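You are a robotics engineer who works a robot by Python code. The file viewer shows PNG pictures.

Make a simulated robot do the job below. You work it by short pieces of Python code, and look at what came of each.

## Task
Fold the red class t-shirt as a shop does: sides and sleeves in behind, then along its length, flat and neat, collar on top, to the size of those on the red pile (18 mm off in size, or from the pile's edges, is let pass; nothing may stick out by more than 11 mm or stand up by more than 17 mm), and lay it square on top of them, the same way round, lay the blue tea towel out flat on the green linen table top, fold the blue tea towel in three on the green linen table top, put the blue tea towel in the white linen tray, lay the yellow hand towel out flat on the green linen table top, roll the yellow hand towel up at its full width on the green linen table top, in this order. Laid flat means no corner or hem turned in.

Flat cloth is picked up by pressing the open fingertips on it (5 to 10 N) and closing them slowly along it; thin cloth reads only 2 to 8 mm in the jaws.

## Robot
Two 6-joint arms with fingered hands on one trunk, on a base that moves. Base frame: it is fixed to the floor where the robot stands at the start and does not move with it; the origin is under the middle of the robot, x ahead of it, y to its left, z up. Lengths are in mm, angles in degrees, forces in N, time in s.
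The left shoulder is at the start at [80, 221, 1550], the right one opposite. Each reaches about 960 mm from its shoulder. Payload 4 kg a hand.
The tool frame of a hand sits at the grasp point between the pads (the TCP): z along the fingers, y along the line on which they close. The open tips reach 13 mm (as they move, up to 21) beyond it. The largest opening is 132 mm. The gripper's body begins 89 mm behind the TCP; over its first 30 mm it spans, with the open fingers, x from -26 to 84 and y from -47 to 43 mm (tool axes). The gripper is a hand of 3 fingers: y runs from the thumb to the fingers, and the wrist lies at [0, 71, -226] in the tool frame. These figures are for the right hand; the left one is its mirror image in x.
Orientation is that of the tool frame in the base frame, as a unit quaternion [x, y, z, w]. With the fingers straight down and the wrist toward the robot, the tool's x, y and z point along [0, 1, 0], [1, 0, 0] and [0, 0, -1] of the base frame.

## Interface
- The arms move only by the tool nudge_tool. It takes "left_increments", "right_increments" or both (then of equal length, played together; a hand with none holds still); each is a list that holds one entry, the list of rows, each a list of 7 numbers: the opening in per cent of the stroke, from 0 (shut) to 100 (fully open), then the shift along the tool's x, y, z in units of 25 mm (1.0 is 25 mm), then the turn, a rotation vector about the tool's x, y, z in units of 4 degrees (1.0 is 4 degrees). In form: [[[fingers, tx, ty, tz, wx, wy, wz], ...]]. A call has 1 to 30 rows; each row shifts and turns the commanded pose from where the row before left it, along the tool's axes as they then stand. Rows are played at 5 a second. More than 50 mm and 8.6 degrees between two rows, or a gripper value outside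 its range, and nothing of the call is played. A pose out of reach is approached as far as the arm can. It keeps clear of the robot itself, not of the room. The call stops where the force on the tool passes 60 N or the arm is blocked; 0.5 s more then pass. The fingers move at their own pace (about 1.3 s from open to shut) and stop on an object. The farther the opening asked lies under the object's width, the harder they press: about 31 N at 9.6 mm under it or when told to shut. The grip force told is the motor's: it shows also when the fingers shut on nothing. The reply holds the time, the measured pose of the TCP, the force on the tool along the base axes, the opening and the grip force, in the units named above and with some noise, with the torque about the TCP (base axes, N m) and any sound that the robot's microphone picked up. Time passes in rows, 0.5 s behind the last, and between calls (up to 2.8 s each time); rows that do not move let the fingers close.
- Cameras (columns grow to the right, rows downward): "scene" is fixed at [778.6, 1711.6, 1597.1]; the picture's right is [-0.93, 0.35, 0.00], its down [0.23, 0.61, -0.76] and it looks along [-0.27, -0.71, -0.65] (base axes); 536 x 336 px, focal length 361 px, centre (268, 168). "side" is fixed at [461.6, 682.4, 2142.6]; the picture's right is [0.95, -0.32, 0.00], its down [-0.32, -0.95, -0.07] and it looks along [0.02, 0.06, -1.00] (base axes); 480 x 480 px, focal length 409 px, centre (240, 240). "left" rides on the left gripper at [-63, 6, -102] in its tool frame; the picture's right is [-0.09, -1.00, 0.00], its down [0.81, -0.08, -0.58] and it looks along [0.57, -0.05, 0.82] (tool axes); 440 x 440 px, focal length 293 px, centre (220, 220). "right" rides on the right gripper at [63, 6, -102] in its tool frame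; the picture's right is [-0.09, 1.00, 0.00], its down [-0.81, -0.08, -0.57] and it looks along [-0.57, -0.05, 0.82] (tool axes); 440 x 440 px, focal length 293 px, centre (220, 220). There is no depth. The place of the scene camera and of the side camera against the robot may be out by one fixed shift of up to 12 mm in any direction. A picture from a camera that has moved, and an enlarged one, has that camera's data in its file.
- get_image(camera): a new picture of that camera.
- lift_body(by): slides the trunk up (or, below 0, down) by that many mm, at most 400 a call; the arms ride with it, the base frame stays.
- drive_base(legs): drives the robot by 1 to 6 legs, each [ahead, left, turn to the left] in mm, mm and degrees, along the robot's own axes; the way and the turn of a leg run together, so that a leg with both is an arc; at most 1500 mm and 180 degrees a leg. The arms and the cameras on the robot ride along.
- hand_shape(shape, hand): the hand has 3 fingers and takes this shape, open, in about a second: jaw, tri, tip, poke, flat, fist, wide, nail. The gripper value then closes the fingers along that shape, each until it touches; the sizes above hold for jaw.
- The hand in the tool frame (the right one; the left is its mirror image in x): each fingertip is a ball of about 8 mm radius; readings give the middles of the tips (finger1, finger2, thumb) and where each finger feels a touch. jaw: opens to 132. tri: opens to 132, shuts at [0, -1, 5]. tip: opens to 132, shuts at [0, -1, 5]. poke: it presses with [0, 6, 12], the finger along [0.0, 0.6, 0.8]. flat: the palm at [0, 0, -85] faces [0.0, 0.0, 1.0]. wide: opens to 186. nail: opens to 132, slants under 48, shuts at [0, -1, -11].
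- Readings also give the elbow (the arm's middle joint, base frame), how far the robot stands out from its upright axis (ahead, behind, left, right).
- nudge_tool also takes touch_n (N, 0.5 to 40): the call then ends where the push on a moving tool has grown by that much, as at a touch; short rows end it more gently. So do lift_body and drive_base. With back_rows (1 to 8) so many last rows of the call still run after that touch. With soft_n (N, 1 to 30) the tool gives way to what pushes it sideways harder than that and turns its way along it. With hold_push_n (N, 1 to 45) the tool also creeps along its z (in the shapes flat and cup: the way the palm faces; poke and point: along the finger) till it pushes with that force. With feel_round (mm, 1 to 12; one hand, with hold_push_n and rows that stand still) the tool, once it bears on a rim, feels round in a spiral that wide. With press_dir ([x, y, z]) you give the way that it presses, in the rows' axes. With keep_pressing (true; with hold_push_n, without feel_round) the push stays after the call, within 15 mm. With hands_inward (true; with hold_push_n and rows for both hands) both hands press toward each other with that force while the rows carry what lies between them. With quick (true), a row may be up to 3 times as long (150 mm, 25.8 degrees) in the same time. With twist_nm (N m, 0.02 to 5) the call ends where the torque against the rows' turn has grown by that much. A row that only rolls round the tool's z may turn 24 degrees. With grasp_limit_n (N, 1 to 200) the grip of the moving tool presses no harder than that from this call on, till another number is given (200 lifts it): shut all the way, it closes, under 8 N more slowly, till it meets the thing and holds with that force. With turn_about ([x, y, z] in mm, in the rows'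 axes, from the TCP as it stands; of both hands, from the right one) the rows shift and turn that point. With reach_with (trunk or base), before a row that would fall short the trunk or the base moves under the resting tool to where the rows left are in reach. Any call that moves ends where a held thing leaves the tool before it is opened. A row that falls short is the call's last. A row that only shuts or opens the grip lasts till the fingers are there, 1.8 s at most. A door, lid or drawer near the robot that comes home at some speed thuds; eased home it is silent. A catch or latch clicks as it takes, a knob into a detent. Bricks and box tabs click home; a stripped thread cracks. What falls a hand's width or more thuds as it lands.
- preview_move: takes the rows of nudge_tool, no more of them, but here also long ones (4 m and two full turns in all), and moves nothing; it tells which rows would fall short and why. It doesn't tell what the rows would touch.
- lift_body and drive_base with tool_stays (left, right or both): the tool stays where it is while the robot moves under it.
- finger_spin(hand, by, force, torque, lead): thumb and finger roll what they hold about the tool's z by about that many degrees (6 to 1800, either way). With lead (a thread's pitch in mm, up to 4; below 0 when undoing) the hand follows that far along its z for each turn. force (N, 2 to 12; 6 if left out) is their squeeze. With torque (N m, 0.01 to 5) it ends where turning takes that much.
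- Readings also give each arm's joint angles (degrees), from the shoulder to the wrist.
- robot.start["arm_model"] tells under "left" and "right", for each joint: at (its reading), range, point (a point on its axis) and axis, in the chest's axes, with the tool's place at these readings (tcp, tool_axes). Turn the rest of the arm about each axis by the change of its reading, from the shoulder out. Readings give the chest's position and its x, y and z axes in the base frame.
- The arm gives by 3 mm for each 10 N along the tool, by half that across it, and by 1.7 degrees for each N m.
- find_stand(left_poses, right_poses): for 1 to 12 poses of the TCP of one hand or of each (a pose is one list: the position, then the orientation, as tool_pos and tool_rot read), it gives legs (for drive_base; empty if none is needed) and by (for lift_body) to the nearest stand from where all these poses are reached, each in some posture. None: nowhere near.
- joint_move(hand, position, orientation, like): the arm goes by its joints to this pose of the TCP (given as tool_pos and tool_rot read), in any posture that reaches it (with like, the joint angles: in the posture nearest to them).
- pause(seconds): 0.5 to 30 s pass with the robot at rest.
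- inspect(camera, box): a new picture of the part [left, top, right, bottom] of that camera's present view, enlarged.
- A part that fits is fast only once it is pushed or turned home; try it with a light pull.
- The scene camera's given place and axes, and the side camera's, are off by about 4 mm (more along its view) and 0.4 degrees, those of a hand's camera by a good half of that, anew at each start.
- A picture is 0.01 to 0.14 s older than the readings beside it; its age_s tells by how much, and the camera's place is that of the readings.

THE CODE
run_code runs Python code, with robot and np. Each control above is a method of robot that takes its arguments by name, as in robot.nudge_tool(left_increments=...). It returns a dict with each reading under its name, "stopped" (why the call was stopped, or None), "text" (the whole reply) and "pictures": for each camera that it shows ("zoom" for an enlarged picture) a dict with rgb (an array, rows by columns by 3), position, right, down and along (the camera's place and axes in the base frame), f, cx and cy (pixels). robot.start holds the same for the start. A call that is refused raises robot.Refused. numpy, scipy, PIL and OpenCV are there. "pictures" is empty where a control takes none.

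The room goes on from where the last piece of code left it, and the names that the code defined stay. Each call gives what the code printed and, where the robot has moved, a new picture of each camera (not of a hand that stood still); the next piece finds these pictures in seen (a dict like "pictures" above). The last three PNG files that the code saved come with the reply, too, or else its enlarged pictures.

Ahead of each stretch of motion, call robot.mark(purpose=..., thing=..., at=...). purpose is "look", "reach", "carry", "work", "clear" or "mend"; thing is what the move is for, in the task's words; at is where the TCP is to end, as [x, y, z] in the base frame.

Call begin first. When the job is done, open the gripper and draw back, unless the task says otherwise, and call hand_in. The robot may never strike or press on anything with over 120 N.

Request:
begin()

```text
The code runs in /workdir/runs/start0.
time_s: 0.0
left_tool_pos: [727.8, 220.8, 1018.5]
left_tool_rot: [0.685, 0.685, 0.175, 0.175]
left_ft_force: [-0.8, 0.2, 1.2]
left_wrist_torque: [0.01, 0.0, -0.02]
left_gripper_width: 131.8
left_grip_force: 0.0
left_shape: jaw
left_fingertips: [[-11.8, 74.2, 4.8], [10.9, 74.0, 5.3], [-0.7, -75.4, 4.0]]
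left_joint angles: [0.0, 36.7, 0.0, 56.6, 0.0, -104.5, 0.0]
left_elbow: [334.9, 221.7, 1271.5]
right_tool_pos: [564.0, 106.5, 1016.2]
right_tool_rot: [0.707, 0.707, -0.001, -0.001]
right_ft_force: [0.1, 1.4, 0.6]
right_wrist_torque: [0.0, 0.0, 0.03]
right_gripper_width: 132.0
right_grip_force: 0.1
right_shape: jaw
right_fingertips: [[11.8, 73.8, 5.4], [-12.0, 74.1, 5.0], [-0.6, -75.0, 4.9]]
right_joint angles: [-30.7, 48.7, 0.0, 33.0, 21.3, -115.8, 34.1]
right_elbow: [343.3, -64.1, 1330.4]
trunk travel left (down, up): [-803.0, 37.0]
robot x, y, heading: [-1.2, 3.8, 0.1]
stands out: [807.0, 290.0, 294.0, 318.0]
chest position: [6.3, 1.8, 1549.7]
chest axes: [[1.0, 0.0, -0.0036], [0.0, 1.0, -0.001], [0.0036, 0.001, 1.0]]
at 0 s; pictures: scene, right, left, side
```

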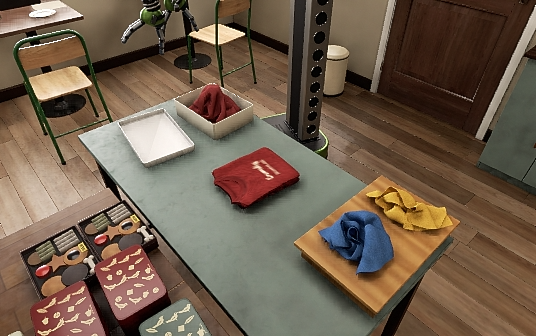

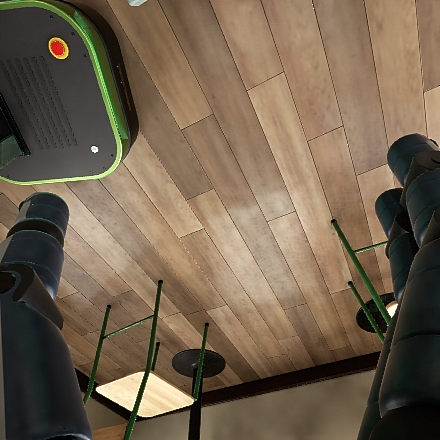

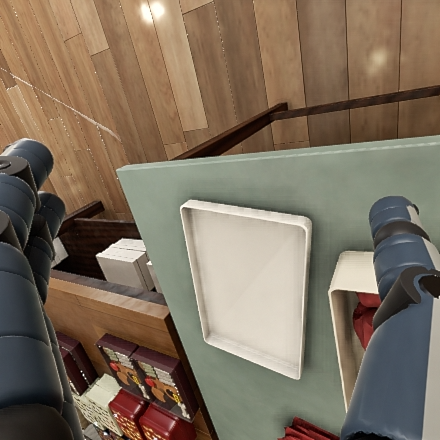

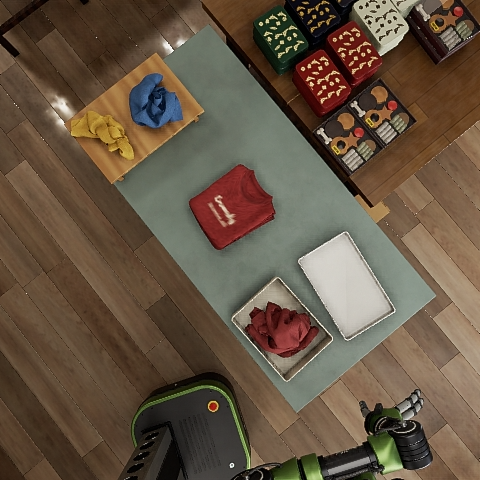

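```python
import numpy as np, json
from PIL import Image
print(robot.start.keys())
for k,v in robot.start['pictures'].items():
    print(k,{kk:(vv if kk!='rgb' else vv.shape) for kk,vv in v.items()})
print(robot.start['arm_model'])
r=robot.inspect(camera='side',box=[0,0,480,480]); print(r['text']); print(r['pictures']['zoom']['rgb'].shape)
r=robot.inspect(camera='side',box=[170,140,300,270])
r=robot.inspect(camera='side',box=[220,220,410,410])
```

```text
dict_keys(['stopped', 'text', 'time_s', 'left_tool_pos', 'left_tool_rot', 'left_ft_force', 'left_wrist_torque', 'left_gripper_width', 'left_grip_force', 'left_shape', 'left_fingertips', 'left_joint angles', 'left_elbow', 'right_tool_pos', 'right_tool_rot', 'right_ft_force', 'right_wrist_torque', 'right_gripper_width', 'right_grip_force', 'right_shape', 'right_fingertips', 'right_joint angles', 'right_elbow', 'trunk travel left (down, up)', 'robot x, y, heading', 'stands out', 'chest position', 'chest axes', 'pictures', 'arm_model'])
scene {'position': array([ 778.6, 1711.6, 1597.1]), 'right': array([-0.9349,  0.3549,  0.    ]), 'down': array([ 0.23  ,  0.6058, -0.7616]), 'along': array([-0.2703, -0.7121, -0.648 ]), 'f': 360.7, 'cx': 268.0, 'cy': 168.0, 'age_s': 0.03, 'rgb': (336, 536, 3)}
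right {'position': array([ 570.6,  169.9, 1119.7]), 'right': array([ 9.958e-01, -9.190e-02, -4.000e-04]), 'down': array([-0.0749, -0.814 ,  0.576 ]), 'along': array([-0.0533, -0.5735, -0.8174]), 'f': 293.4, 'cx': 220.0, 'cy': 220.0, 'age_s': 0.047, 'rgb': (440, 440, 3)}
left {'position': array([ 686. ,  159.8, 1111.8]), 'right': array([-0.8739, -0.0927, -0.477 ]), 'down': array([-0.342 ,  0.8146,  0.4684]), 'along': array([ 0.3452,  0.5725, -0.7437]), 'f': 293.4, 'cx': 220.0, 'cy': 220.0, 'age_s': 0.021, 'rgb': (440, 440, 3)}
side {'position': array([ 461.6,  682.4, 2142.6]), 'right': array([ 0.9482, -0.3177,  0.    ]), 'down': array([-0.317 , -0.9462, -0.0652]), 'along': array([ 0.0207,  0.0618, -0.9979]), 'f': 408.8, 'cx': 240.0, 'cy': 240.0, 'age_s': 0.044, 'rgb': (480, 480, 3)}
{'left': {'at': [0.01, 36.69, 0.0, 56.61, 0.01, -104.52, 0.0], 'range': [[-107.0, 107.0], [-66.0, 124.0], [0.0, 0.0], [2.0, 147.0], [-164.0, 164.0], [-115.0, 115.0], [-172.0, 172.0]], 'point': [[74.1, 219.2, 104.2], [74.5, 219.3, 0.6], [142.0, 219.4, -89.4], [330.0, 219.6, -276.5], [441.5, 219.7, -307.7], [673.6, 219.7, -293.5], [660.3, 219.7, -362.2]], 'axis': [[-0.0036, -0.001, 1.0], [0.0001, -1.0, -0.001], [0.0, 0.0, 0.0], [0.0001, -1.0, -0.001], [-0.9981, 0.0, -0.0612], [0.0001, -1.0, -0.0008], [0.191, -0.0008, 0.9816]], 'slides': [False, False, False, False, False, False, False], 'tcp': [721.1, 219.9, -525.1], 'tool_axes': [[-0.0001, 1.0, 0.0008], [0.8747, -0.0003, 0.4846], [0.4846, 0.0008, -0.8747]]}, 'right': {'at': [-30.67, 48.74, 0.0, 33.02, 21.29, -115.83, 34.11], 'range': [[-107.0, 107.0], [-66.0, 124.0], [0.0, 0.0], [2.0, 147.0], [-164.0, 164.0], [-115.0, 115.0], [-172.0, 172.0]], 'point': [[74.1, -222.4, 103.8], [74.5, -222.3, 0.2], [147.5, -179.1, -73.7], [339.3, -65.6, -217.5],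 [427.9, -13.1, -270.4], [626.0, 104.4, -302.9], [581.3, 104.4, -356.8]], 'axis': [[0.0036, 0.001, -1.0], [0.5101, -0.8601, 0.001], [0.0, 0.0, 0.0], [0.5101, -0.8601, 0.001], [0.8518, 0.5049, -0.1398], [0.4318, -0.8277, -0.3585], [-0.6383, 0.0005, -0.7698]], 'slides': [False, False, False, False, False, False, False], 'tcp': [556.6, 104.5, -528.9], 'tool_axes': [[-0.0001, 1.0, 0.0007], [1.0, 0.0001, 0.0059], [0.0059, 0.0007, -1.0]]}}
1.00 times; it has an f, cx and cy of its own
(480, 480, 3)
at 0 s; pictures: 002_zoom.png, 003_zoom.png, 004_zoom.png
```

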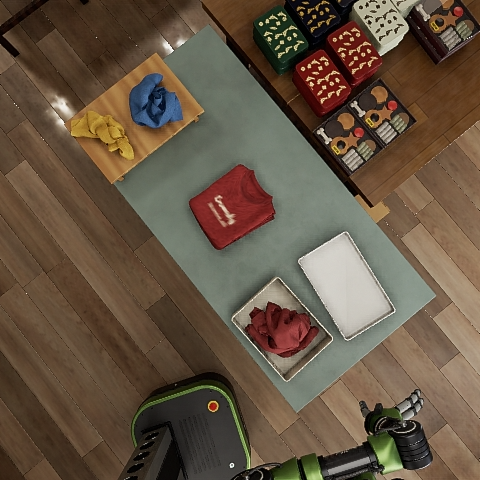

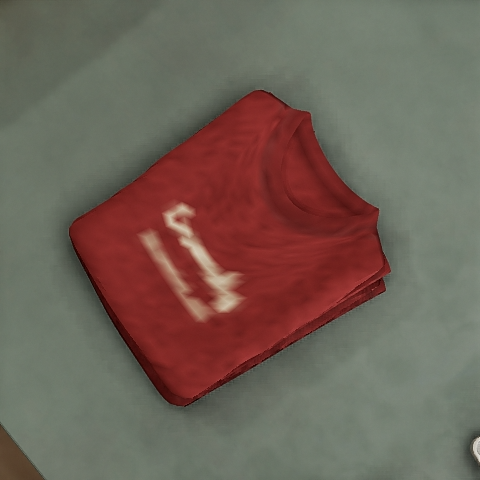

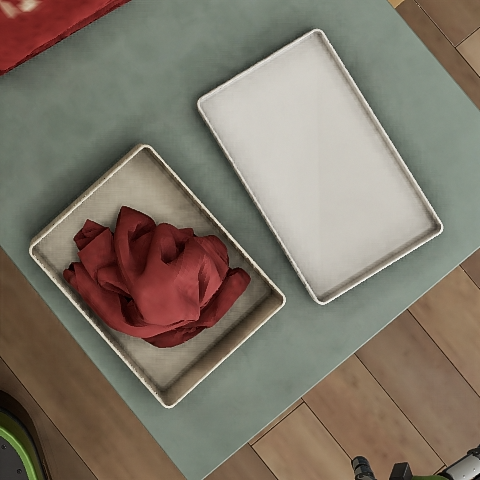

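```python
r1=robot.inspect(camera='scene',box=[190,125,320,225])
r2=robot.inspect(camera='scene',box=[60,60,270,190])
r3=robot.inspect(camera='scene',box=[270,160,490,336])
print(r1['pictures']['zoom'].keys(), r1['pictures']['zoom']['rgb'].shape,r1['pictures']['zoom']['f'],r1['pictures']['zoom']['cx'])
```

```text
dict_keys(['position', 'right', 'down', 'along', 'f', 'cx', 'cy', 'age_s', 'rgb']) (336, 536, 3) 1212.0 311.7
at 0 s; pictures: 005_zoom.png, 006_zoom.png, 007_zoom.png
```

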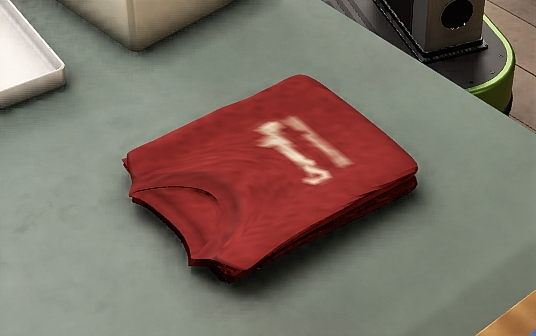

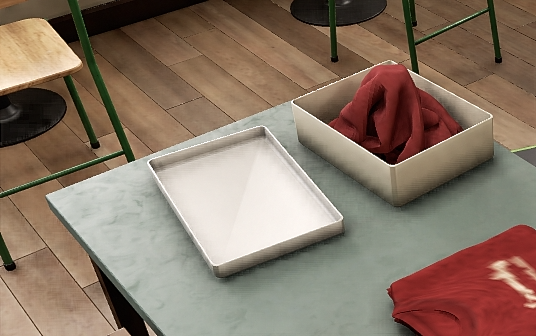

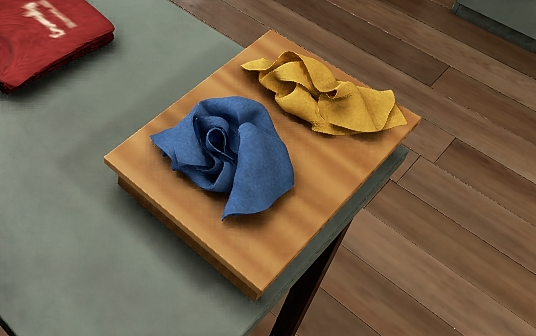

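```python
import cv2
from scipy.spatial.transform import Rotation as R
from scipy.optimize import least_squares
S0=robot.start['pictures']
def ray(c,u,v):
    d=np.array(c['along'])+np.array(c['right'])*(u-c['cx'])/c['f']+np.array(c['down'])*(v-c['cy'])/c['f']
    return np.array(c['position'],float),d/np.linalg.norm(d)
def onz(c,u,v,z):
    p,d=ray(c,u,v); return p+d*(z-p[2])/d[2]
def proj(c,P):
    q=np.asarray(P,float)-np.array(c['position']); z=q@np.array(c['along'])
    return np.stack([c['cx']+c['f']*(q@np.array(c['right']))/z, c['cy']+c['f']*(q@np.array(c['down']))/z],-1)
def tri(*obs):
    A=np.zeros((3,3));b=np.zeros(3);L=[]
    for c,u,v in obs:
        p,d=ray(c,u,v);M=np.eye(3)-np.outer(d,d);A+=M;b+=M@p;L.append((M,p))
    X=np.linalg.solve(A,b)
    return X.round(1),[round(float(np.linalg.norm(M@(X-p))),1) for M,p in L]
z_side_tr=robot.inspect(camera='side',box=[220,220,410,410])['pictures']['zoom']
z_sc_tr=r2['pictures']['zoom']; z_sc_pile=r1['pictures']['zoom']; z_sc_b=r3['pictures']['zoom']
z_side_pile=robot.inspect(camera='side',box=[170,140,300,270])['pictures']['zoom']
z_side_b=robot.inspect(camera='side',box=[50,20,230,200])['pictures']['zoom']
print('table corner',tri((S0['side'],436,297),(z_sc_tr,46,196),(S0['left'],117,168)))
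print('tray',tri((z_side_tr,443,230),(z_sc_tr,148,161)),tri((z_side_tr,319,29),(z_sc_tr,216,268)),tri((z_side_tr,197,102),(z_sc_tr,343,218)),tri((z_side_tr,321,304),(z_sc_tr,263,126)))
print('basket',tri((z_side_tr,145,145),(z_sc_tr,394,167)),tri((z_side_tr,286,299),(z_sc_tr,292,101)),tri((z_side_tr,29,250),(z_sc_tr,493,116)),tri((z_side_tr,168,407),(z_sc_tr,390,61)))
print('pile',tri((z_side_pile,379,209),(z_sc_pile,129,192)),tri((z_side_pile,308,111),(z_sc_pile,190,259)),tri((z_side_pile,70,228),(z_sc_pile,417,166)),tri((z_side_pile,182,401),(z_sc_pile,301,75)))
```

```text
table corner (array([1048.4,  386.1,  785. ]), [6.5, 11.7, 7.9])
tray (array([898.1, 387.2, 814.5]), [7.3, 7.3]) (array([832.2, 680.3, 809.8]), [4.3, 4.3]) (array([651. , 641. , 817.9]), [5.0, 5.0]) (array([718.3, 349.4, 817.4]), [6.7, 6.7])
basket (array([565.6, 612.9, 866.3]), [4.4, 4.4]) (array([669. , 382. , 870.6]), [5.9, 5.9]) (array([390.1, 537.2, 871.7]), [4.5, 4.5]) (array([491.6, 305.7, 870.9]), [6.4, 6.4])
pile (array([638. , 864.1, 821.7]), [3.1, 3.1]) (array([607.7, 967.2, 819.7]), [4.1, 4.1]) (array([373.2, 933.3, 828.9]), [1.9, 1.9]) (array([422.2, 757. , 826.7]), [5.7, 5.7])
at 0 s; pictures: 008_zoom.png, 009_zoom.png, 010_zoom.png
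```

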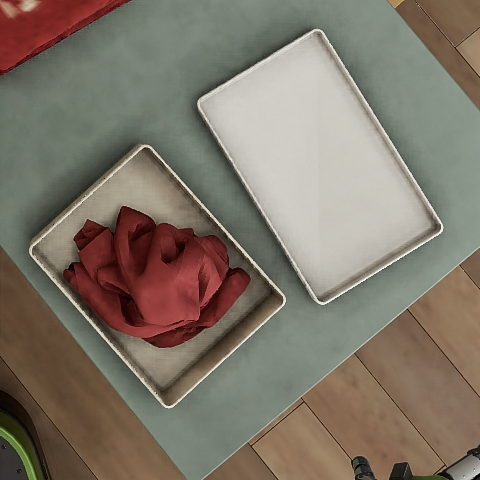

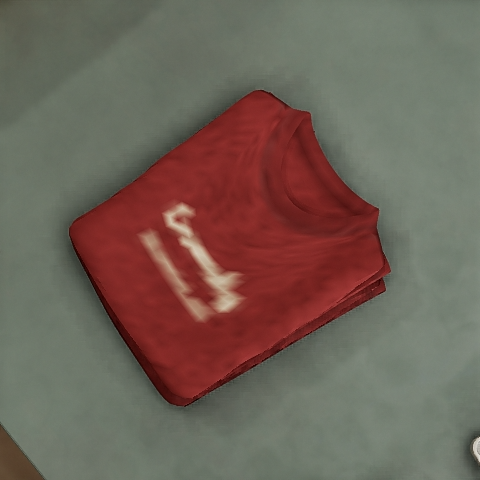

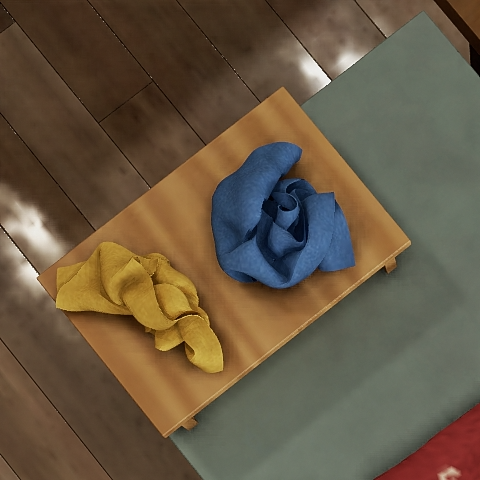

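```python
ZT=788
s=S0['side']
for uv in [(436,297),(297,412),(209,25)]:
    print(onz(s,*uv,ZT))
print(onz(z_side_b,424,12,ZT), onz(z_side_b,200,478,ZT), onz(z_side_tr,200,480,ZT),onz(z_side_tr,0,245,ZT))
print('board',tri((z_side_b,411,244),(z_sc_b,104,158)),tri((z_side_b,284,87),(z_sc_b,259,291)),tri((z_side_b,37,277),(z_sc_b,423,118)),tri((z_side_b,165,436),(z_sc_b,271,30)))
```

```text
[1041.53586436  383.1572591   788.        ]
[487.40719742 179.56995118 788.        ]
[ 623.98741372 1502.69574798  788.        ]
[ 624.51060349 1504.39992494  788.        ] [ 168.59273635 1017.86542397  788.        ] [496.12717512 183.28723845 788.        ] [347.13405115 547.15584272 788.        ]
board (array([ 510.5, 1193.4,  852.6]), [0.1, 0.1]) (array([ 424.1, 1428. ,  855.3]), [0.7, 0.7]) (array([  70.6, 1294.8,  862.6]), [2.1, 2.1]) (array([ 159.6, 1061.2,  861.7]), [0.6, 0.6])
at 0 s; pictures: none, as the robot has not moved
```

```python
from PIL import ImageDraw
TH=np.radians(20.4); O=np.array([487.4,179.6,0.])
EX=np.array([np.cos(TH),np.sin(TH),0]);EY=np.array([-np.sin(TH),np.cos(TH),0]);EZ=np.array([0,0,1.])
RT=np.stack([EX,EY,EZ],1)
def T2B(p): return O+RT@np.asarray(p,float)
def B2T(p): return RT.T@(np.asarray(p,float)-O)
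def ortho(c,z=None,xr=(-100,700),yr=(-100,1300),sc=1.0,grid=50,name=None,pts=None):
    z=ZT if z is None else z
    W=int((yr[1]-yr[0])*sc);H=int((xr[1]-xr[0])*sc)
    jj,ii=np.meshgrid(np.arange(W),np.arange(H))
    Y=yr[1]-(jj+.5)/sc;X=xr[1]-(ii+.5)/sc
    P=O+X[...,None]*EX+Y[...,None]*EY+z*EZ
    uv=(proj(c,P)-0.5).astype(np.float32)
    im=cv2.remap(np.ascontiguousarray(c['rgb']),uv[...,0],uv[...,1],cv2.INTER_CUBIC)
    raw=im.copy()
    I=Image.fromarray(im);d=ImageDraw.Draw(I,'RGBA')
    if grid:
        for x in range(int(np.ceil(xr[0]/grid))*grid,int(xr[1])+1,grid):
            i=(xr[1]-x)*sc;d.line([(0,i),(W,i)],fill=(255,255,255,90 if x%100==0 else 40));d.text((2,i-11),str(x),fill=(255,255,0,255))
        for y in range(int(np.ceil(yr[0]/grid))*grid,int(yr[1])+1,grid):
            j=(yr[1]-y)*sc;d.line([(j,0),(j,H)],fill=(255,255,255,90 if y%100==0 else 40));d.text((j+2,2),str(y),fill=(0,255,255,255))
    for p in (pts or []):
        j=(yr[1]-p[1])*sc;i=(xr[1]-p[0])*sc;d.ellipse([j-3,i-3,j+3,i+3],outline=(0,255,0,255))
    if name:I.save(name)
    return raw
ortho(S0['side'],name='o1.png',sc=1.0,xr=(-700,900),yr=(-300,1400),grid=100)
for n,p in dict(robot=(0,0,0),p1=(638,864,0),p2=(607.7,967,0),p3=(373,933,0),p4=(422,757,0),b1=(565.6,612.9,0),b2=(669,382,0),b3=(390,537,0),b4=(491.6,305.7,0),t1=(898,387,0),t2=(832,680,0),t3=(651,641,0),t4=(718,349,0),bd1=(510.5,1193.4,0),bd2=(159.6,1061,0)).items(): print(n,B2T(p).round())
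```

```text
robot [-519.    2.    0.]
p1 [380. 589.   0.]
p2 [387. 696.   0.]
p3 [155. 746.   0.]
p4 [140. 564.   0.]
b1 [224. 379.   0.]
b2 [241. 126.   0.]
b3 [ 33. 369.   0.]
b4 [ 48. 117.   0.]
t1 [457.  51.   0.]
t2 [497. 349.   0.]
t3 [314. 375.   0.]
t4 [275.  78.   0.]
bd1 [375. 942.   0.]
bd2 [ -0. 940.   0.]
at 0 s; pictures: o1.png
```

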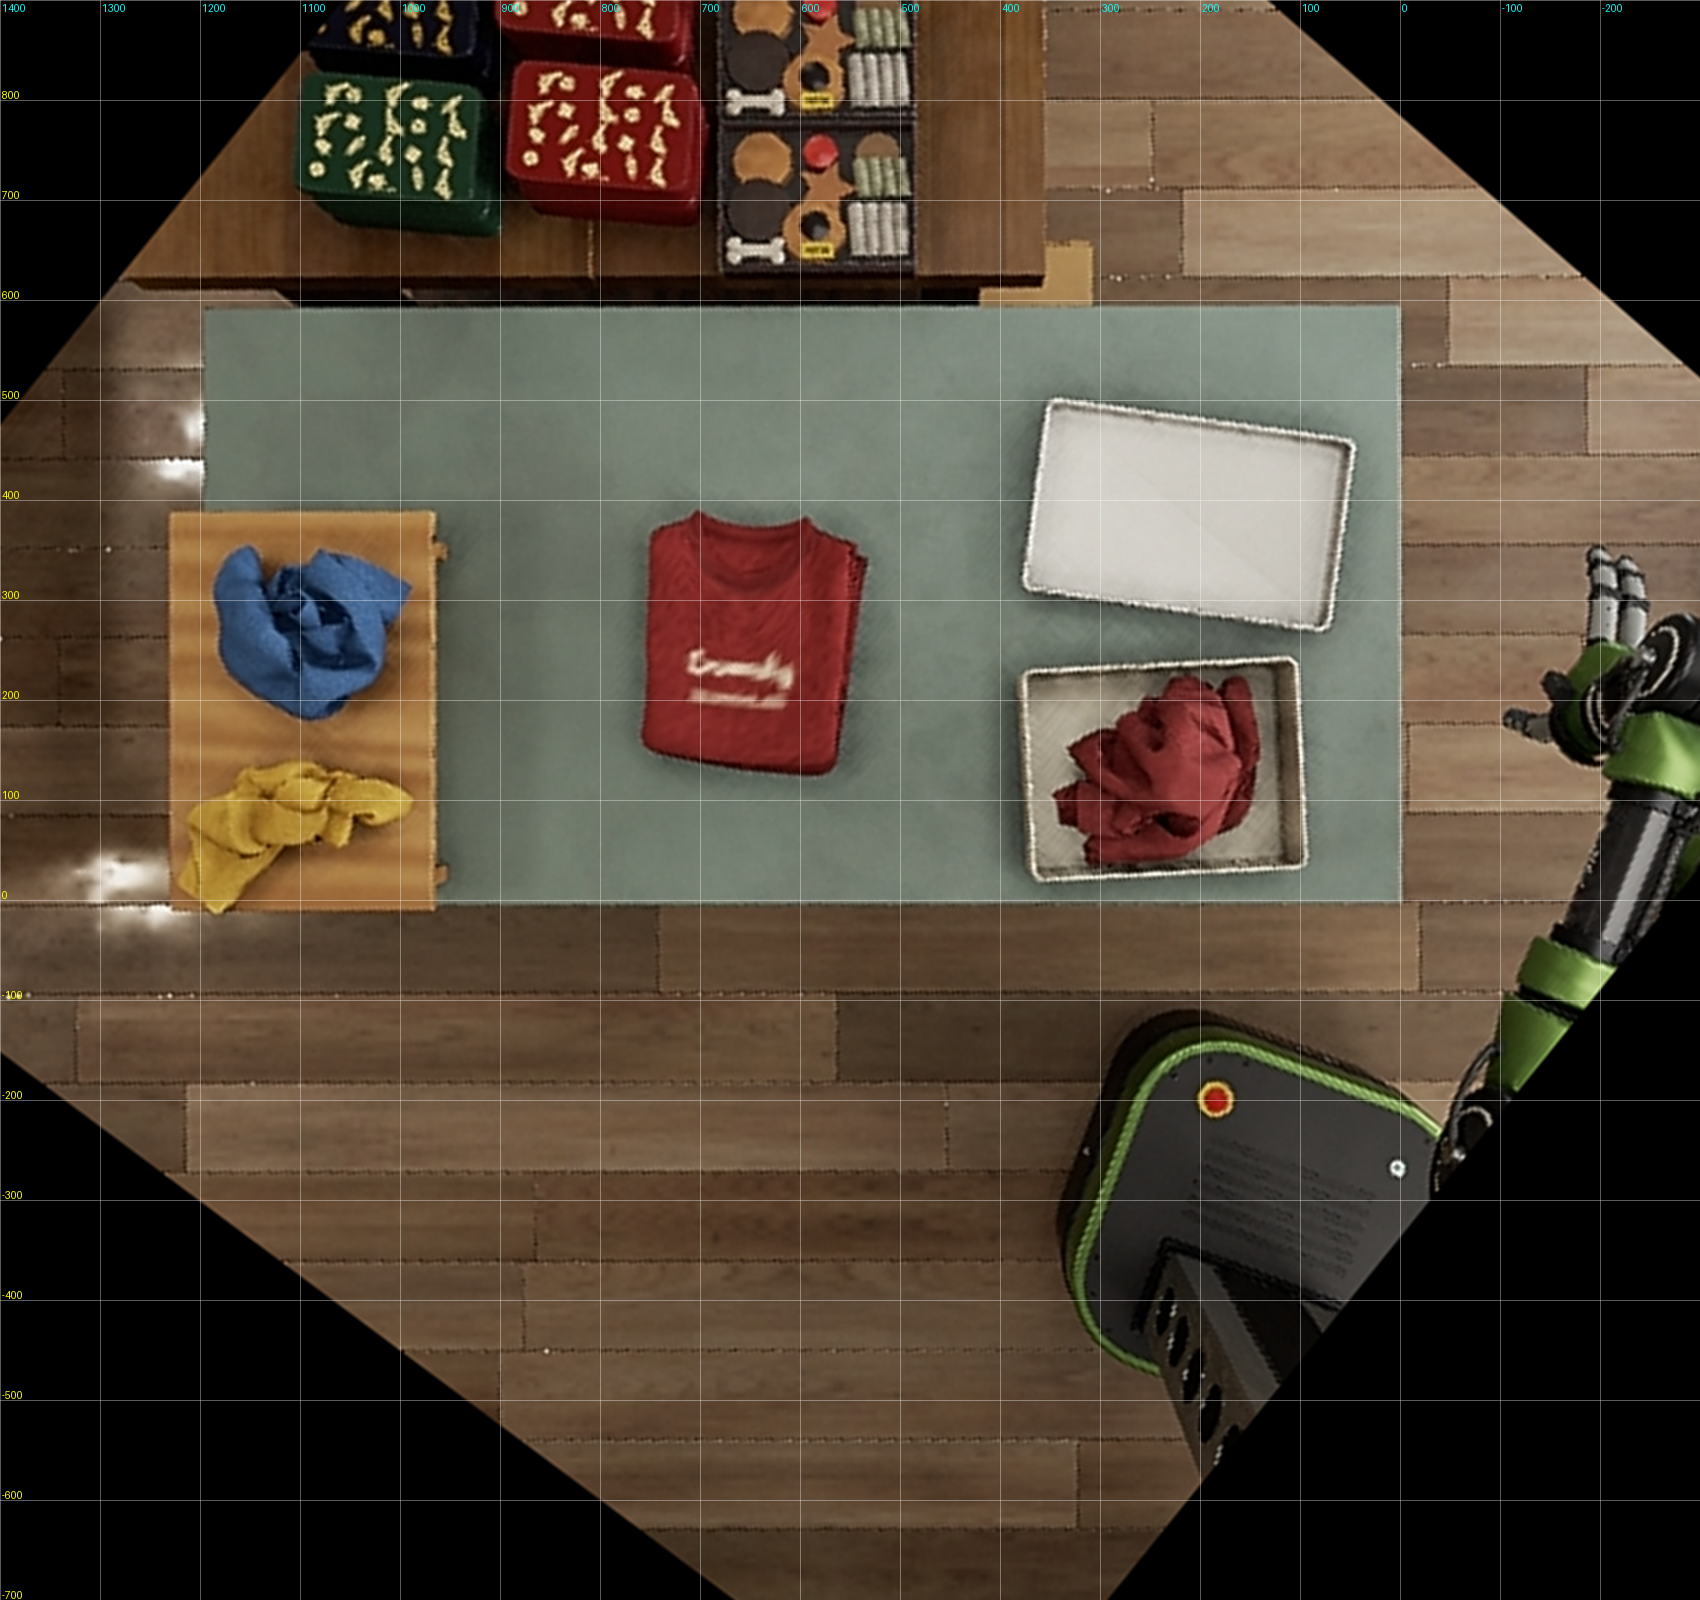

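```python
def zoom(cam,box,name=None,up=2):
    z=robot.inspect(camera=cam,box=[int(b) for b in box])['pictures']['zoom']
    if name:
        im=Image.fromarray(z['rgb']); im=im.resize((im.width*up,im.height*up),Image.LANCZOS); im.save(name)
    return z
a=zoom('side',[240,288,324,372],'a.png')
b=zoom('scene',[172,72,262,128],'b.png')
c=zoom('scene',[210,150,304,209],'c.png')
```

```text
at 0 s; pictures: a.png, b.png, c.png
```

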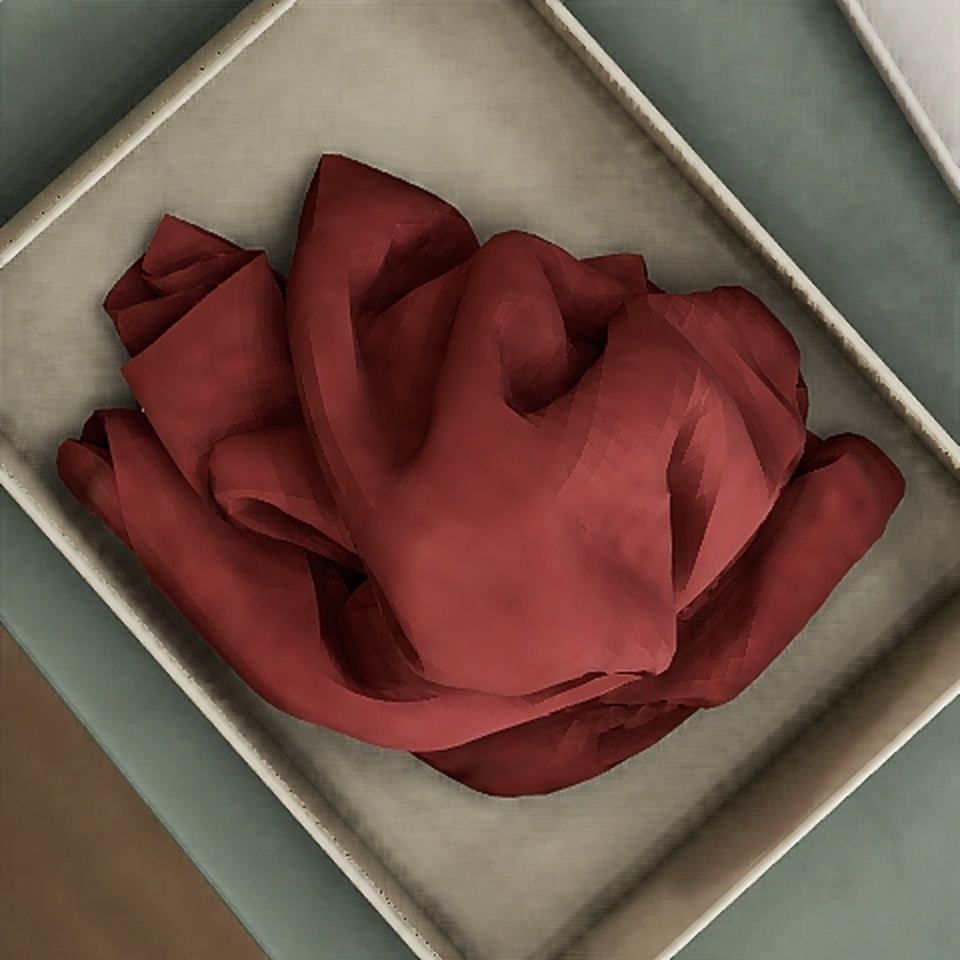

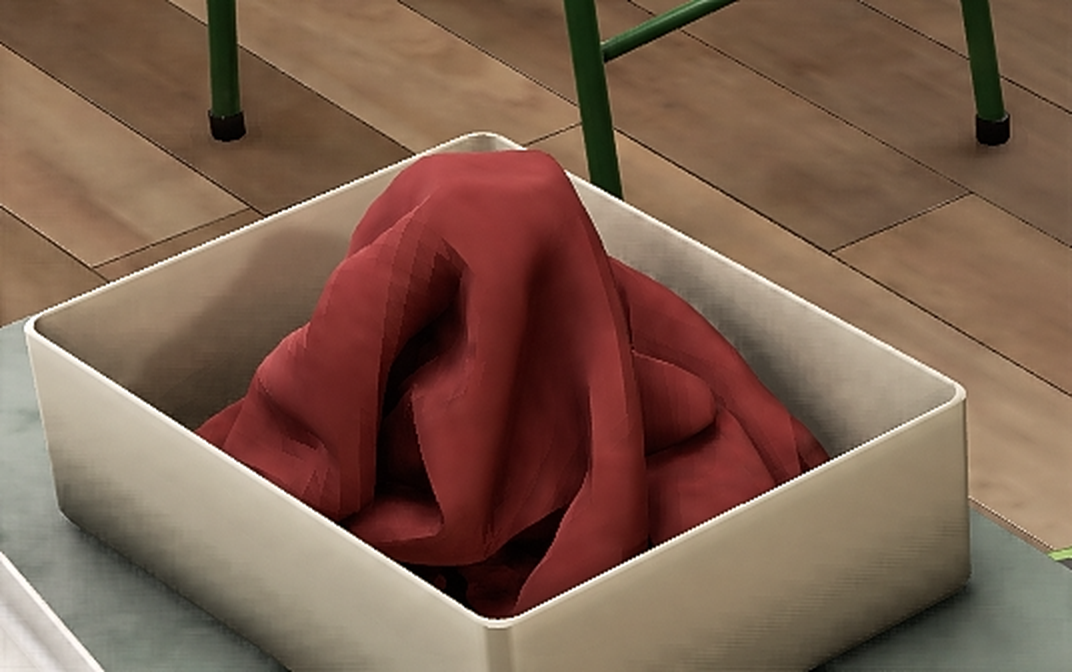

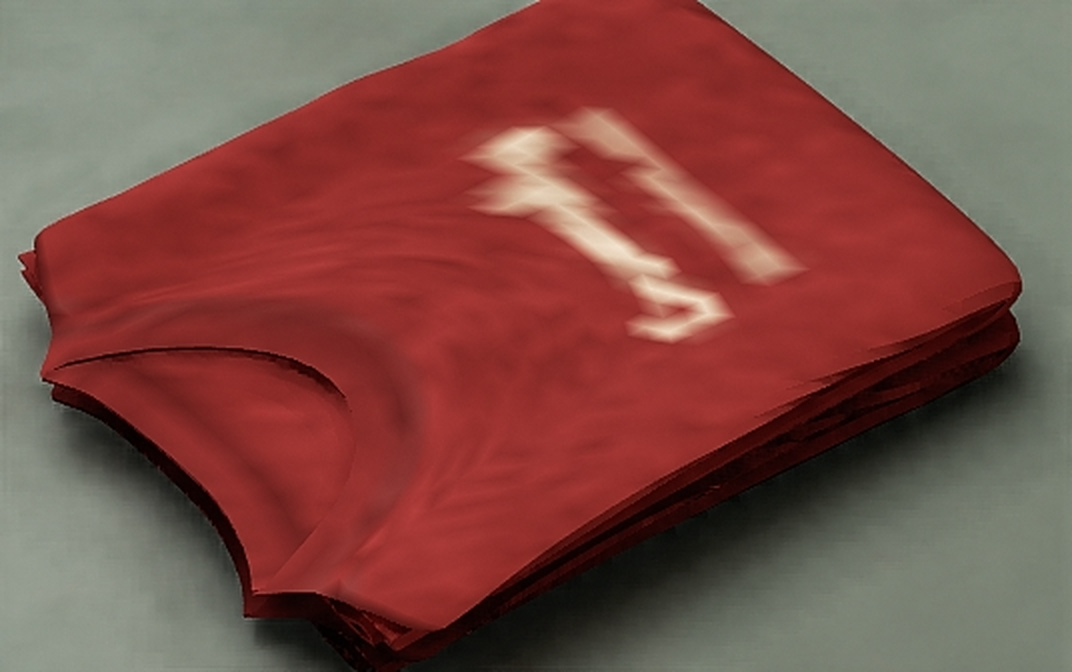

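```python
a=zoom('scene',[230,0,400,170],'a.png')
b=zoom('side',[110,350,300,480],'b.png')
c=zoom('left',[100,60,440,260],'c.png')
```

```text
at 0 s; pictures: a.png, b.png, c.png
```

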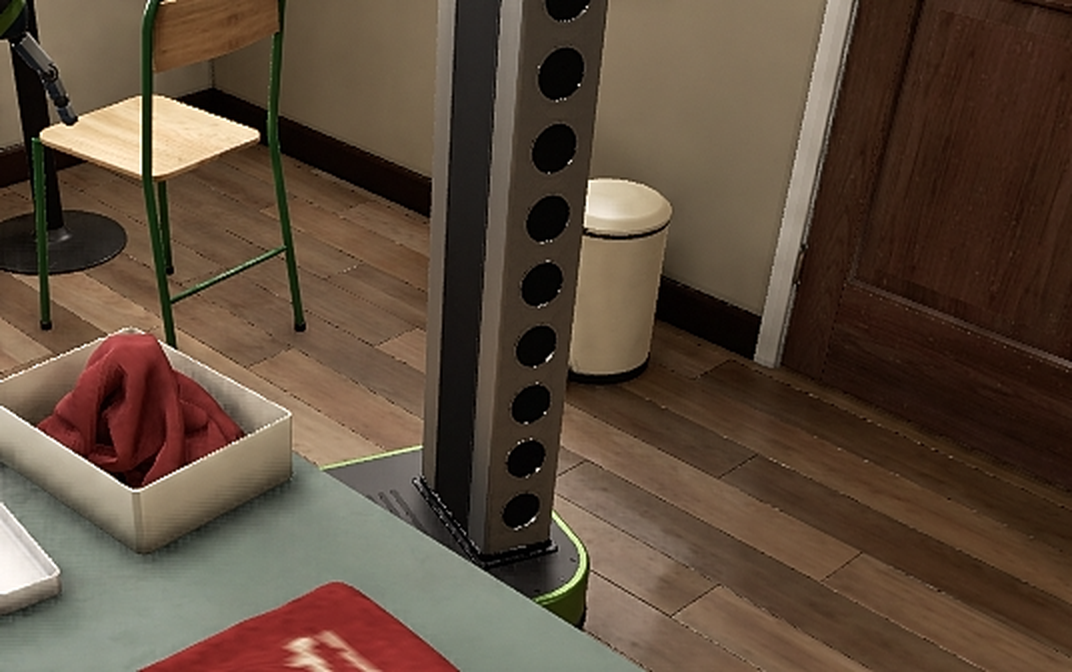

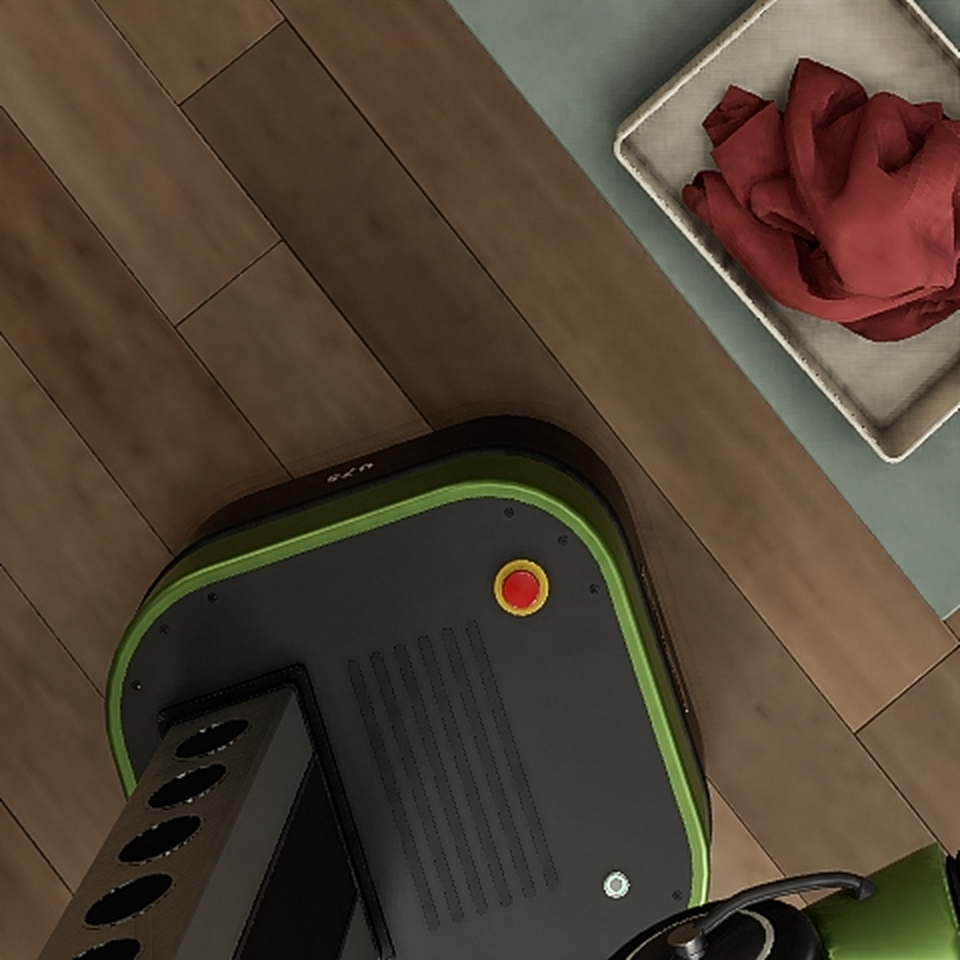

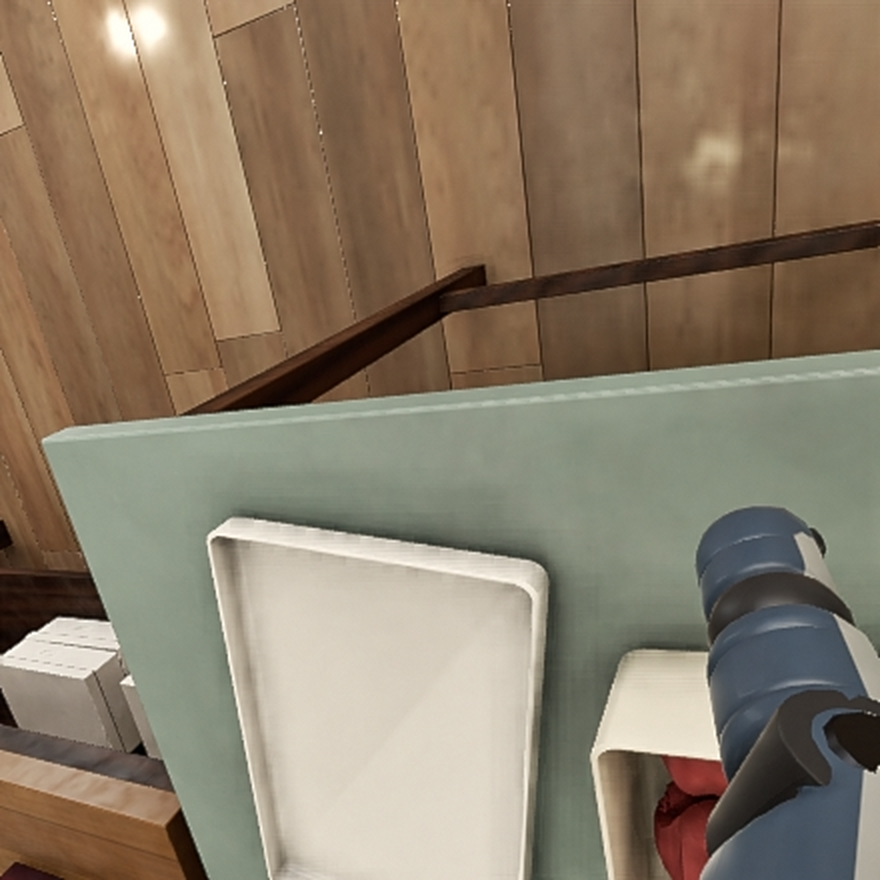

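```python
print('leg foot',B2T(onz(c,484/2,268/2,0)),B2T(onz(c,484/2,287/2,0)))
print('col',tri((a,478/2,560/2),(b,300/2,668/2)), 'estop',onz(b,521/2,587/2,260))
lib=r'''
import numpy as np
from scipy.spatial.transform import Rotation as R, Slerp
from scipy.optimize import least_squares
AM=robot.start['arm_model']
JI=[0,1,3,4,5,6]
def fk(h,q):
    m=AM[h];Rm=np.eye(3);t=np.zeros(3);pts=[]
    for k,j in enumerate(JI):
        ax=np.array(m['axis'][j]);ax=ax/np.linalg.norm(ax);p=np.array(m['point'][j])
        pts.append(Rm@p+t)
        a=np.radians(q[k]-m['at'][j]);K=np.array([[0,-ax[2],ax[1]],[ax[2],0,-ax[0]],[-ax[1],ax[0],0]])
        Rj=np.eye(3)+np.sin(a)*K+(1-np.cos(a))*K@K
        t=t+Rm@(p-Rj@p);Rm=Rm@Rj
    return Rm@np.array(m['tcp'])+t,Rm@np.array(m['tool_axes']).T,pts
def lims(h): return np.array([AM[h]['range'][j] for j in JI])
def ik(h,p,Rt,stand,q0=None):
    # p,Rt in the table frame; stand=(x,y,heading deg,chest z) in the table frame
    Rc=R.from_euler('z',stand[2],degrees=True).as_matrix();c=np.array([stand[0],stand[1],stand[3]])+Rc@np.array([7.,-2,0])
    pc=Rc.T@(np.asarray(p,float)-c);Rr=Rc.T@Rt;L=lims(h)
    def f(q):
        a,b,_=fk(h,q);return np.r_[(a-pc),200*R.from_matrix(Rr.T@b).as_rotvec()]
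    seeds=[q0] if q0 is not None else [[0,40,60,a,b,c_] for a,b,c_ in [(0,-80,0),(40,-60,90),(-40,-60,-90),(40,-60,-90),(-40,-60,90),(0,30,150),(0,30,-150)]]
    out=[]
    for s in seeds:
        r=least_squares(f,np.clip(s,L[:,0]+.5,L[:,1]-.5),bounds=(L[:,0],L[:,1]),max_nfev=60)
        e=np.linalg.norm(r.fun);mg=np.min(np.minimum(r.x-L[:,0],L[:,1]-r.x))
        out.append((round(e,1),-mg,r.x))
    out.sort(key=lambda o:(o[0]>1.5,o[0] if o[0]>1.5 else o[1]))
    return out[0][2],out[0][0],-out[0][1]
def ori(yaw,tilt=0,tdir=0):
    # fingers down, tool y toward table heading yaw; then the fingertips lean by tilt toward heading tdir
    a=np.radians(yaw);y=np.array([np.cos(a),np.sin(a),0]);z=np.array([0,0,-1.]);M=np.stack([np.cross(y,z),y,z],1)
    b=np.radians(tdir);d=np.array([np.cos(b),np.sin(b),0]);ax=np.cross(z,d)
    return R.from_rotvec(ax*np.radians(tilt)).as_matrix()@M
ST={'r':robot.start}
def upd(r):
    ST['r']={**ST['r'],**{k:v for k,v in r.items() if k!='pictures'}};return r
def pose(h):
    r=ST['r'];return B2T(r[h+'_tool_pos']),RT.T@R.from_quat(r[h+'_tool_rot']).as_matrix()
def joints(h): return np.array(ST['r'][h+'_joint angles'])[JI]
def stand():
    r=ST['r'];x,y,hd=r['robot x, y, heading'];p=B2T([x,y,0]);return (p[0],p[1],hd-np.degrees(TH),r['chest position'][2])
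def show():
    r=ST['r'];print('t',r['time_s'],'stand',np.round(stand(),1),'stopped',r.get('stopped'))
    for h in('left','right'):
        p,M=pose(h);print(' ',h,p.round(1),'y',M[:,1].round(2),'z',M[:,2].round(2),'w',r[h+'_gripper_width'],'g',r[h+'_grip_force'],'F',(RT.T@np.array(r[h+'_ft_force'])).round(1),'q',joints(h).round(0))
def mark(purpose,thing,at): robot.mark(purpose=purpose,thing=thing,at=[float(v) for v in T2B(at)])
'''
open('lib.py','w').write(lib);exec(lib)
show()
for nm,st,ps in [('basket',(-300,330,0,1350),[('left',(128,374,855),ori(88)),('right',(144,121,855),ori(-92))]),
              ('basketpark',(-170,860,0,1350),[('left',(497,1130,855),ori(90)),('right',(497,877,855),ori(-90))]),
              ('tray',(-170,400,0,1350),[('left',(405,362,810),ori(82)),('right',(366,64,810),ori(-98))]),
              ('traypark',(-170,700,0,1350),[('left',(497,850,810),ori(90)),('right',(497,550,810),ori(-90))])]:
    for h,p,M in ps:
        q,e,mg=ik(h,p,M,st);print(nm,h,q.round(),e,round(mg))
```

```text
leg foot [546.6877341   36.01265105   0.        ] [549.88988992  61.33927852   0.        ]
col (array([-38.5, 134.3, 306. ]), [8.7, 8.7]) estop [148.28398205 127.55742869 260.        ]
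t 0.0 stand [-519.2    5.5  -20.3 1549.7] stopped None
  left [ 239.7  -45.2 1018.5] y [ 0.82 -0.31  0.48] z [ 0.45 -0.17 -0.88] w 131.8 g 0.0 F [-0.7  0.5  1.2] q [   0.   37.   57.    0. -104.    0.]
  right [  46.3  -95.2 1016.2] y [ 0.94 -0.35 -0.  ] z [-0.  0. -1.] w 132.0 g 0.1 F [0.6 1.3 0.6] q [ -31.   49.   33.   21. -116.   34.]
basket left [ -16.   -0.  114. -141.  100.  -64.] 0.0 15
basket right [   9.   -0.  114.   44. -113.  101.] 0.0 2
basketpark left [  12.   36.   61. -140.  103.  -94.] 0.0 12
basketpark right [-16.  39.  57.  38. -84. 106.] 0.0 31
tray left [-20.  25.  73.  39. -88. 104.] 0.0 27
tray right [  22.   16.   87.   41. -109.   87.] 0.0 6
traypark left [   0.   34.   58. -140.   92.  -89.] 0.0 23
traypark right [ -0.  34.  58.  40. -91.  92.] 0.0 24
at 0 s; pictures: none, as the robot has not moved
```

```python
lib2=r'''
GR={'left':100.,'right':100.}
def seglen(a,b,v,w):
    return max(np.linalg.norm(np.array(b[0])-np.array(a[0]))/v, np.degrees(R.from_matrix(a[1].T@b[1]).magnitude())/w)
def build(L=None,Rr=None,v=42.,w=7.5,ns=None,start=None):
    # waypoints (pos|None, rot|None, grip percent|None) in the table frame -> per-row poses
    W={};out={}
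    for h,wp in(('left',L),('right',Rr)):
        if wp is None: continue
        p,M=(start or {}).get(h) or pose(h);cur=(p,M,GR[h]);W[h]=[cur]
        for x in wp:
            x=tuple(x)+(None,)*(3-len(x))
            cur=(cur[0] if x[0] is None else np.array(x[0],float),cur[1] if x[1] is None else x[1],cur[2] if x[2] is None else float(x[2]));W[h].append(cur)
        out[h]=[W[h][0]]
    n=max(len(x) for x in W.values())
    for h in W:
        while len(W[h])<n: W[h].append(W[h][-1])
    for i in range(n-1):
        vi=v[i] if hasattr(v,'__len__') else v
        k=max(1,int(np.ceil(max(seglen(W[h][i],W[h][i+1],vi,w) for h in W)-1e-6)))
        if ns is not None and ns[i]: k=max(k,ns[i])
        for h in W:
            a,b=W[h][i],W[h][i+1];rv=R.from_matrix(a[1].T@b[1]).as_rotvec()
            for j in range(1,k+1):
                s=j/k;out[h].append((a[0]+(b[0]-a[0])*s,a[1]@R.from_rotvec(rv*s).as_matrix(),a[2]+(b[2]-a[2])*s))
    return out
def torows(P):
    rows=[]
    for a,b in zip(P[:-1],P[1:]):
        d=a[1].T@(b[0]-a[0])/25;rv=np.degrees(R.from_matrix(a[1].T@b[1]).as_rotvec())/4
        rows.append([float(np.clip(b[2],0,100))]+[float(x) for x in np.round(np.r_[d,rv],5)])
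    return rows
def check(out,st=None,verbose=True,q0=None):
    st=st or stand();ok=True
    for h,P in out.items():
        q=joints(h) if q0 is None else q0[h];worst=(0,0);mm=(999,0);jump=0
        for i,(p,M,g) in enumerate(P):
            q2,e,mg=ik(h,p,M,st,q)
            if i: jump=max(jump,np.abs(q2-q).max())
            q=q2
            if e>worst[0]:worst=(e,i)
            if mg<mm[0]:mm=(round(mg),i,q.round())
        if worst[0]>2: ok=False
        if verbose:print(h,'rows',len(P)-1,'err',worst,'margin',mm,'jump',round(jump),'qend',q.round())
    return ok
def play(out,quiet=False,**kw):
    rows={h:torows(P) for h,P in out.items()};n=len(next(iter(rows.values())))
    k=int(np.ceil(n/30));cuts=[round(n*i/k) for i in range(k+1)]
    for a,b in zip(cuts[:-1],cuts[1:]):
        r=upd(robot.nudge_tool(**{h+'_increments':[rows[h][a:b]] for h in rows},**kw))
        for h in rows: GR[h]=rows[h][b-1][0]
        if r['stopped']: break
    if not quiet: show()
    return r
def go(L=None,Rr=None,v=42.,w=7.5,ns=None,force=False,quiet=False,**kw):
    out=build(L,Rr,v,w,ns)
    if not check(out,verbose=False) and not force:
        check(out);raise Exception('out of reach by my model')
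    return play(out,quiet=quiet,**kw)
def leg(frm,to):
    d=np.array(to[:2],float)-np.array(frm[:2],float);th=np.radians(to[2]-frm[2]);a=np.radians(frm[2])+th/2
    s=1 if abs(th)<1e-6 else np.sin(th/2)/(th/2)
    return [float((np.cos(a)*d[0]+np.sin(a)*d[1])/s),float((-np.sin(a)*d[0]+np.cos(a)*d[1])/s),float(np.degrees(th))]
def drive(*tos,**kw):
    cur=stand()[:3];legs=[]
    for t in tos: legs.append(leg(cur,t));cur=t
    r=upd(robot.drive_base(legs=legs,**kw));show();return r
def lift(by,**kw):
    r=upd(robot.lift_body(by=float(by),**kw));show();return r
def restand(p,M,st_to,st_from=None):
    # the pose now that becomes (p,M) once the robot has gone to st_to
    s=st_from or stand();Ra=R.from_euler('z',s[2]-st_to[2],degrees=True).as_matrix()
    return Ra@(np.array(p,float)-np.array([st_to[0],st_to[1],st_to[3]]))+np.array([s[0],s[1],s[3]]),Ra@M
'''
open('lib2.py','w').write(lib2);exec(lib2)
st=(-170,400,0,1380)
pl,Ml=restand((405,362,900),ori(82.5),st);pr,Mr=restand((366,64,900),ori(-97.5),st)
out=build([(pl,Ml,35)],[(pr,Mr,35)]);check(out);print(pl,pr)
r=robot.preview_move(**{h+'_increments':[torows(P)] for h,P in out.items()});print(r['text'])
```

```text
left rows 13 err (0, 0) margin (3, 5, array([  -8.,   33.,   66.,   19., -112.,   44.])) jump 9 qend [-20.  26.  81.  39. -95. 111.]
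right rows 13 err (np.float64(38.7), 4) margin (0, 1, array([ -27.,   48.,   32.,   24., -115.,   39.])) jump 24 qend [  22.   17.   95.   43. -115.   94.]
[   6.86763666 -229.5896506  1069.7       ] [-133.09685596 -495.5500627  1069.7       ]
left hand would fall short: row 3, 4, 5 (row 3: the arm would meet the other arm; short by 13.0 mm and 4.0 degrees; no clear posture reaches the last pose from here; it does with the base -100.0 mm ahead and 0.0 to the left and the trunk moved by -150.0; with reach_with the robot looks for a place from which the rows are in reach)
right hand would fall short: row 1, 2, 3, 4, 5 (row 1: joint 5 at its end (1 is at the shoulder); short by 32.0 mm and 7.0 degrees; no clear posture reaches the last pose from here; it does with the base -71.0 mm ahead and 71.0 to the left; it does with the tool turned by [9.0, -12.0, 0.0] degrees about the base axes; with reach_with the robot looks for a place from which the rows are in reach)
left fingertips at the last pose, as now bent (base frame): [[595.0, 39.0, 1067.0], [571.0, 42.0, 1067.0], [564.0, -107.0, 1068.0]]
right fingertips at the last pose, as now bent (base frame): [[535.0, -408.0, 1066.0], [512.0, -405.0, 1066.0], [543.0, -258.0, 1067.0]]
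at 0 s; pictures: scene, side
```

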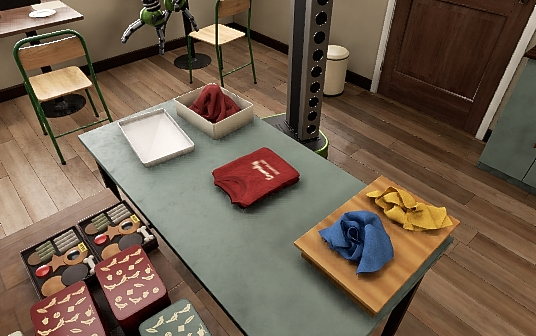

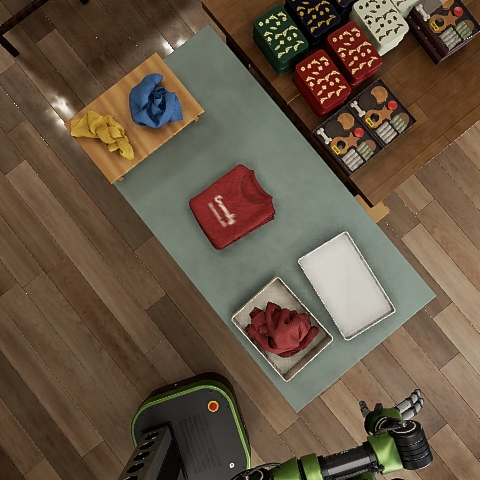

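```python
def prev(out):
    r=robot.preview_move(**{h+'_increments':[torows(P)[:30]] for h,P in out.items()});print('\n'.join(l for l in r['text'].split('\n') if 'fingertips' not in l))
st=(-230,380,0,1380)
for tl in(10,15):
    pl,Ml=restand((405,362,890),ori(82.5,tl,-7.5),st);pr,Mr=restand((366,64,890),ori(-97.5,tl,-7.5),st)
    p0,M0=pose('right');l0,N0=pose('left')
    mid=(p0*0.6+pr*0.4+np.array([0,0,-15]),ori(-20.3-35,22,-30),None)
    out=build([(l0*0.7+pl*0.3,R.from_matrix(N0).as_matrix()@R.from_rotvec(R.from_matrix(N0.T@Ml).as_rotvec()*0.35).as_matrix(),None),(pl,Ml,35)],[mid,(pr,Mr,35)]);check(out);prev(out)
    for h,p,M in[('left',(405,362,810),ori(82.5,tl,-7.5)),('right',(366,64,810),ori(-97.5,tl,-7.5))]:
        print(ik(h,p,M,st,[0,30,60,40,-90,90]))
```

```text
left rows 15 err (0, 0) margin (8, 6, array([  -5.,   35.,   60.,   18., -107.,   35.])) jump 8 qend [-17.  27.  77.  38. -87. 100.]
right rows 15 err (np.float64(14.8), 2) margin (0, 1, array([ -28.,   44.,   41.,   22., -115.,   39.])) jump 16 qend [  19.   19.   90.   42. -104.   88.]
right hand would fall short: row 1, 2, 3, 4 (row 1: joint 5 at its end (1 is at the shoulder); short by 26.0 mm and 6.0 degrees; another posture of the arm reaches the last pose; with reach_with the robot looks for a place from which the rows are in reach)
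(array([-17.05467023,  27.04284731,  63.70843488,  39.01381453,
       -76.96113462,  91.61439399]), np.float64(0.0), np.float64(38.038865375364026))
(array([ 18.64733375,  17.17350423,  78.75364307,  41.04747099,
       -94.24524841,  79.07171103]), np.float64(0.0), np.float64(20.754751586008425))
left rows 15 err (0, 0) margin (8, 4, array([  -3.,   35.,   59.,   12., -107.,   22.])) jump 8 qend [-17.  24.  81.  37. -84.  98.]
right rows 15 err (np.float64(14.8), 2) margin (0, 1, array([ -28.,   44.,   41.,   22., -115.,   39.])) jump 16 qend [  19.   16.   94.   43. -101.   85.]
right hand would fall short: row 1, 2, 3, 4 (row 1: joint 5 at its end (1 is at the shoulder); short by 26.0 mm and 6.0 degrees; another posture of the arm reaches the last pose; with reach_with the robot looks for a place from which the rows are in reach)
(array([-17.40213667,  23.56194168,  68.46471539,  38.68804497,
       -73.90670737,  89.51583677]), np.float64(0.0), np.float64(41.09329263336464))
(array([ 19.0991868 ,  14.09419821,  82.36601564,  41.9272687 ,
       -91.20346992,  75.91278216]), np.float64(0.0), np.float64(23.796530076310347))
at 0 s; pictures: scene, side
```

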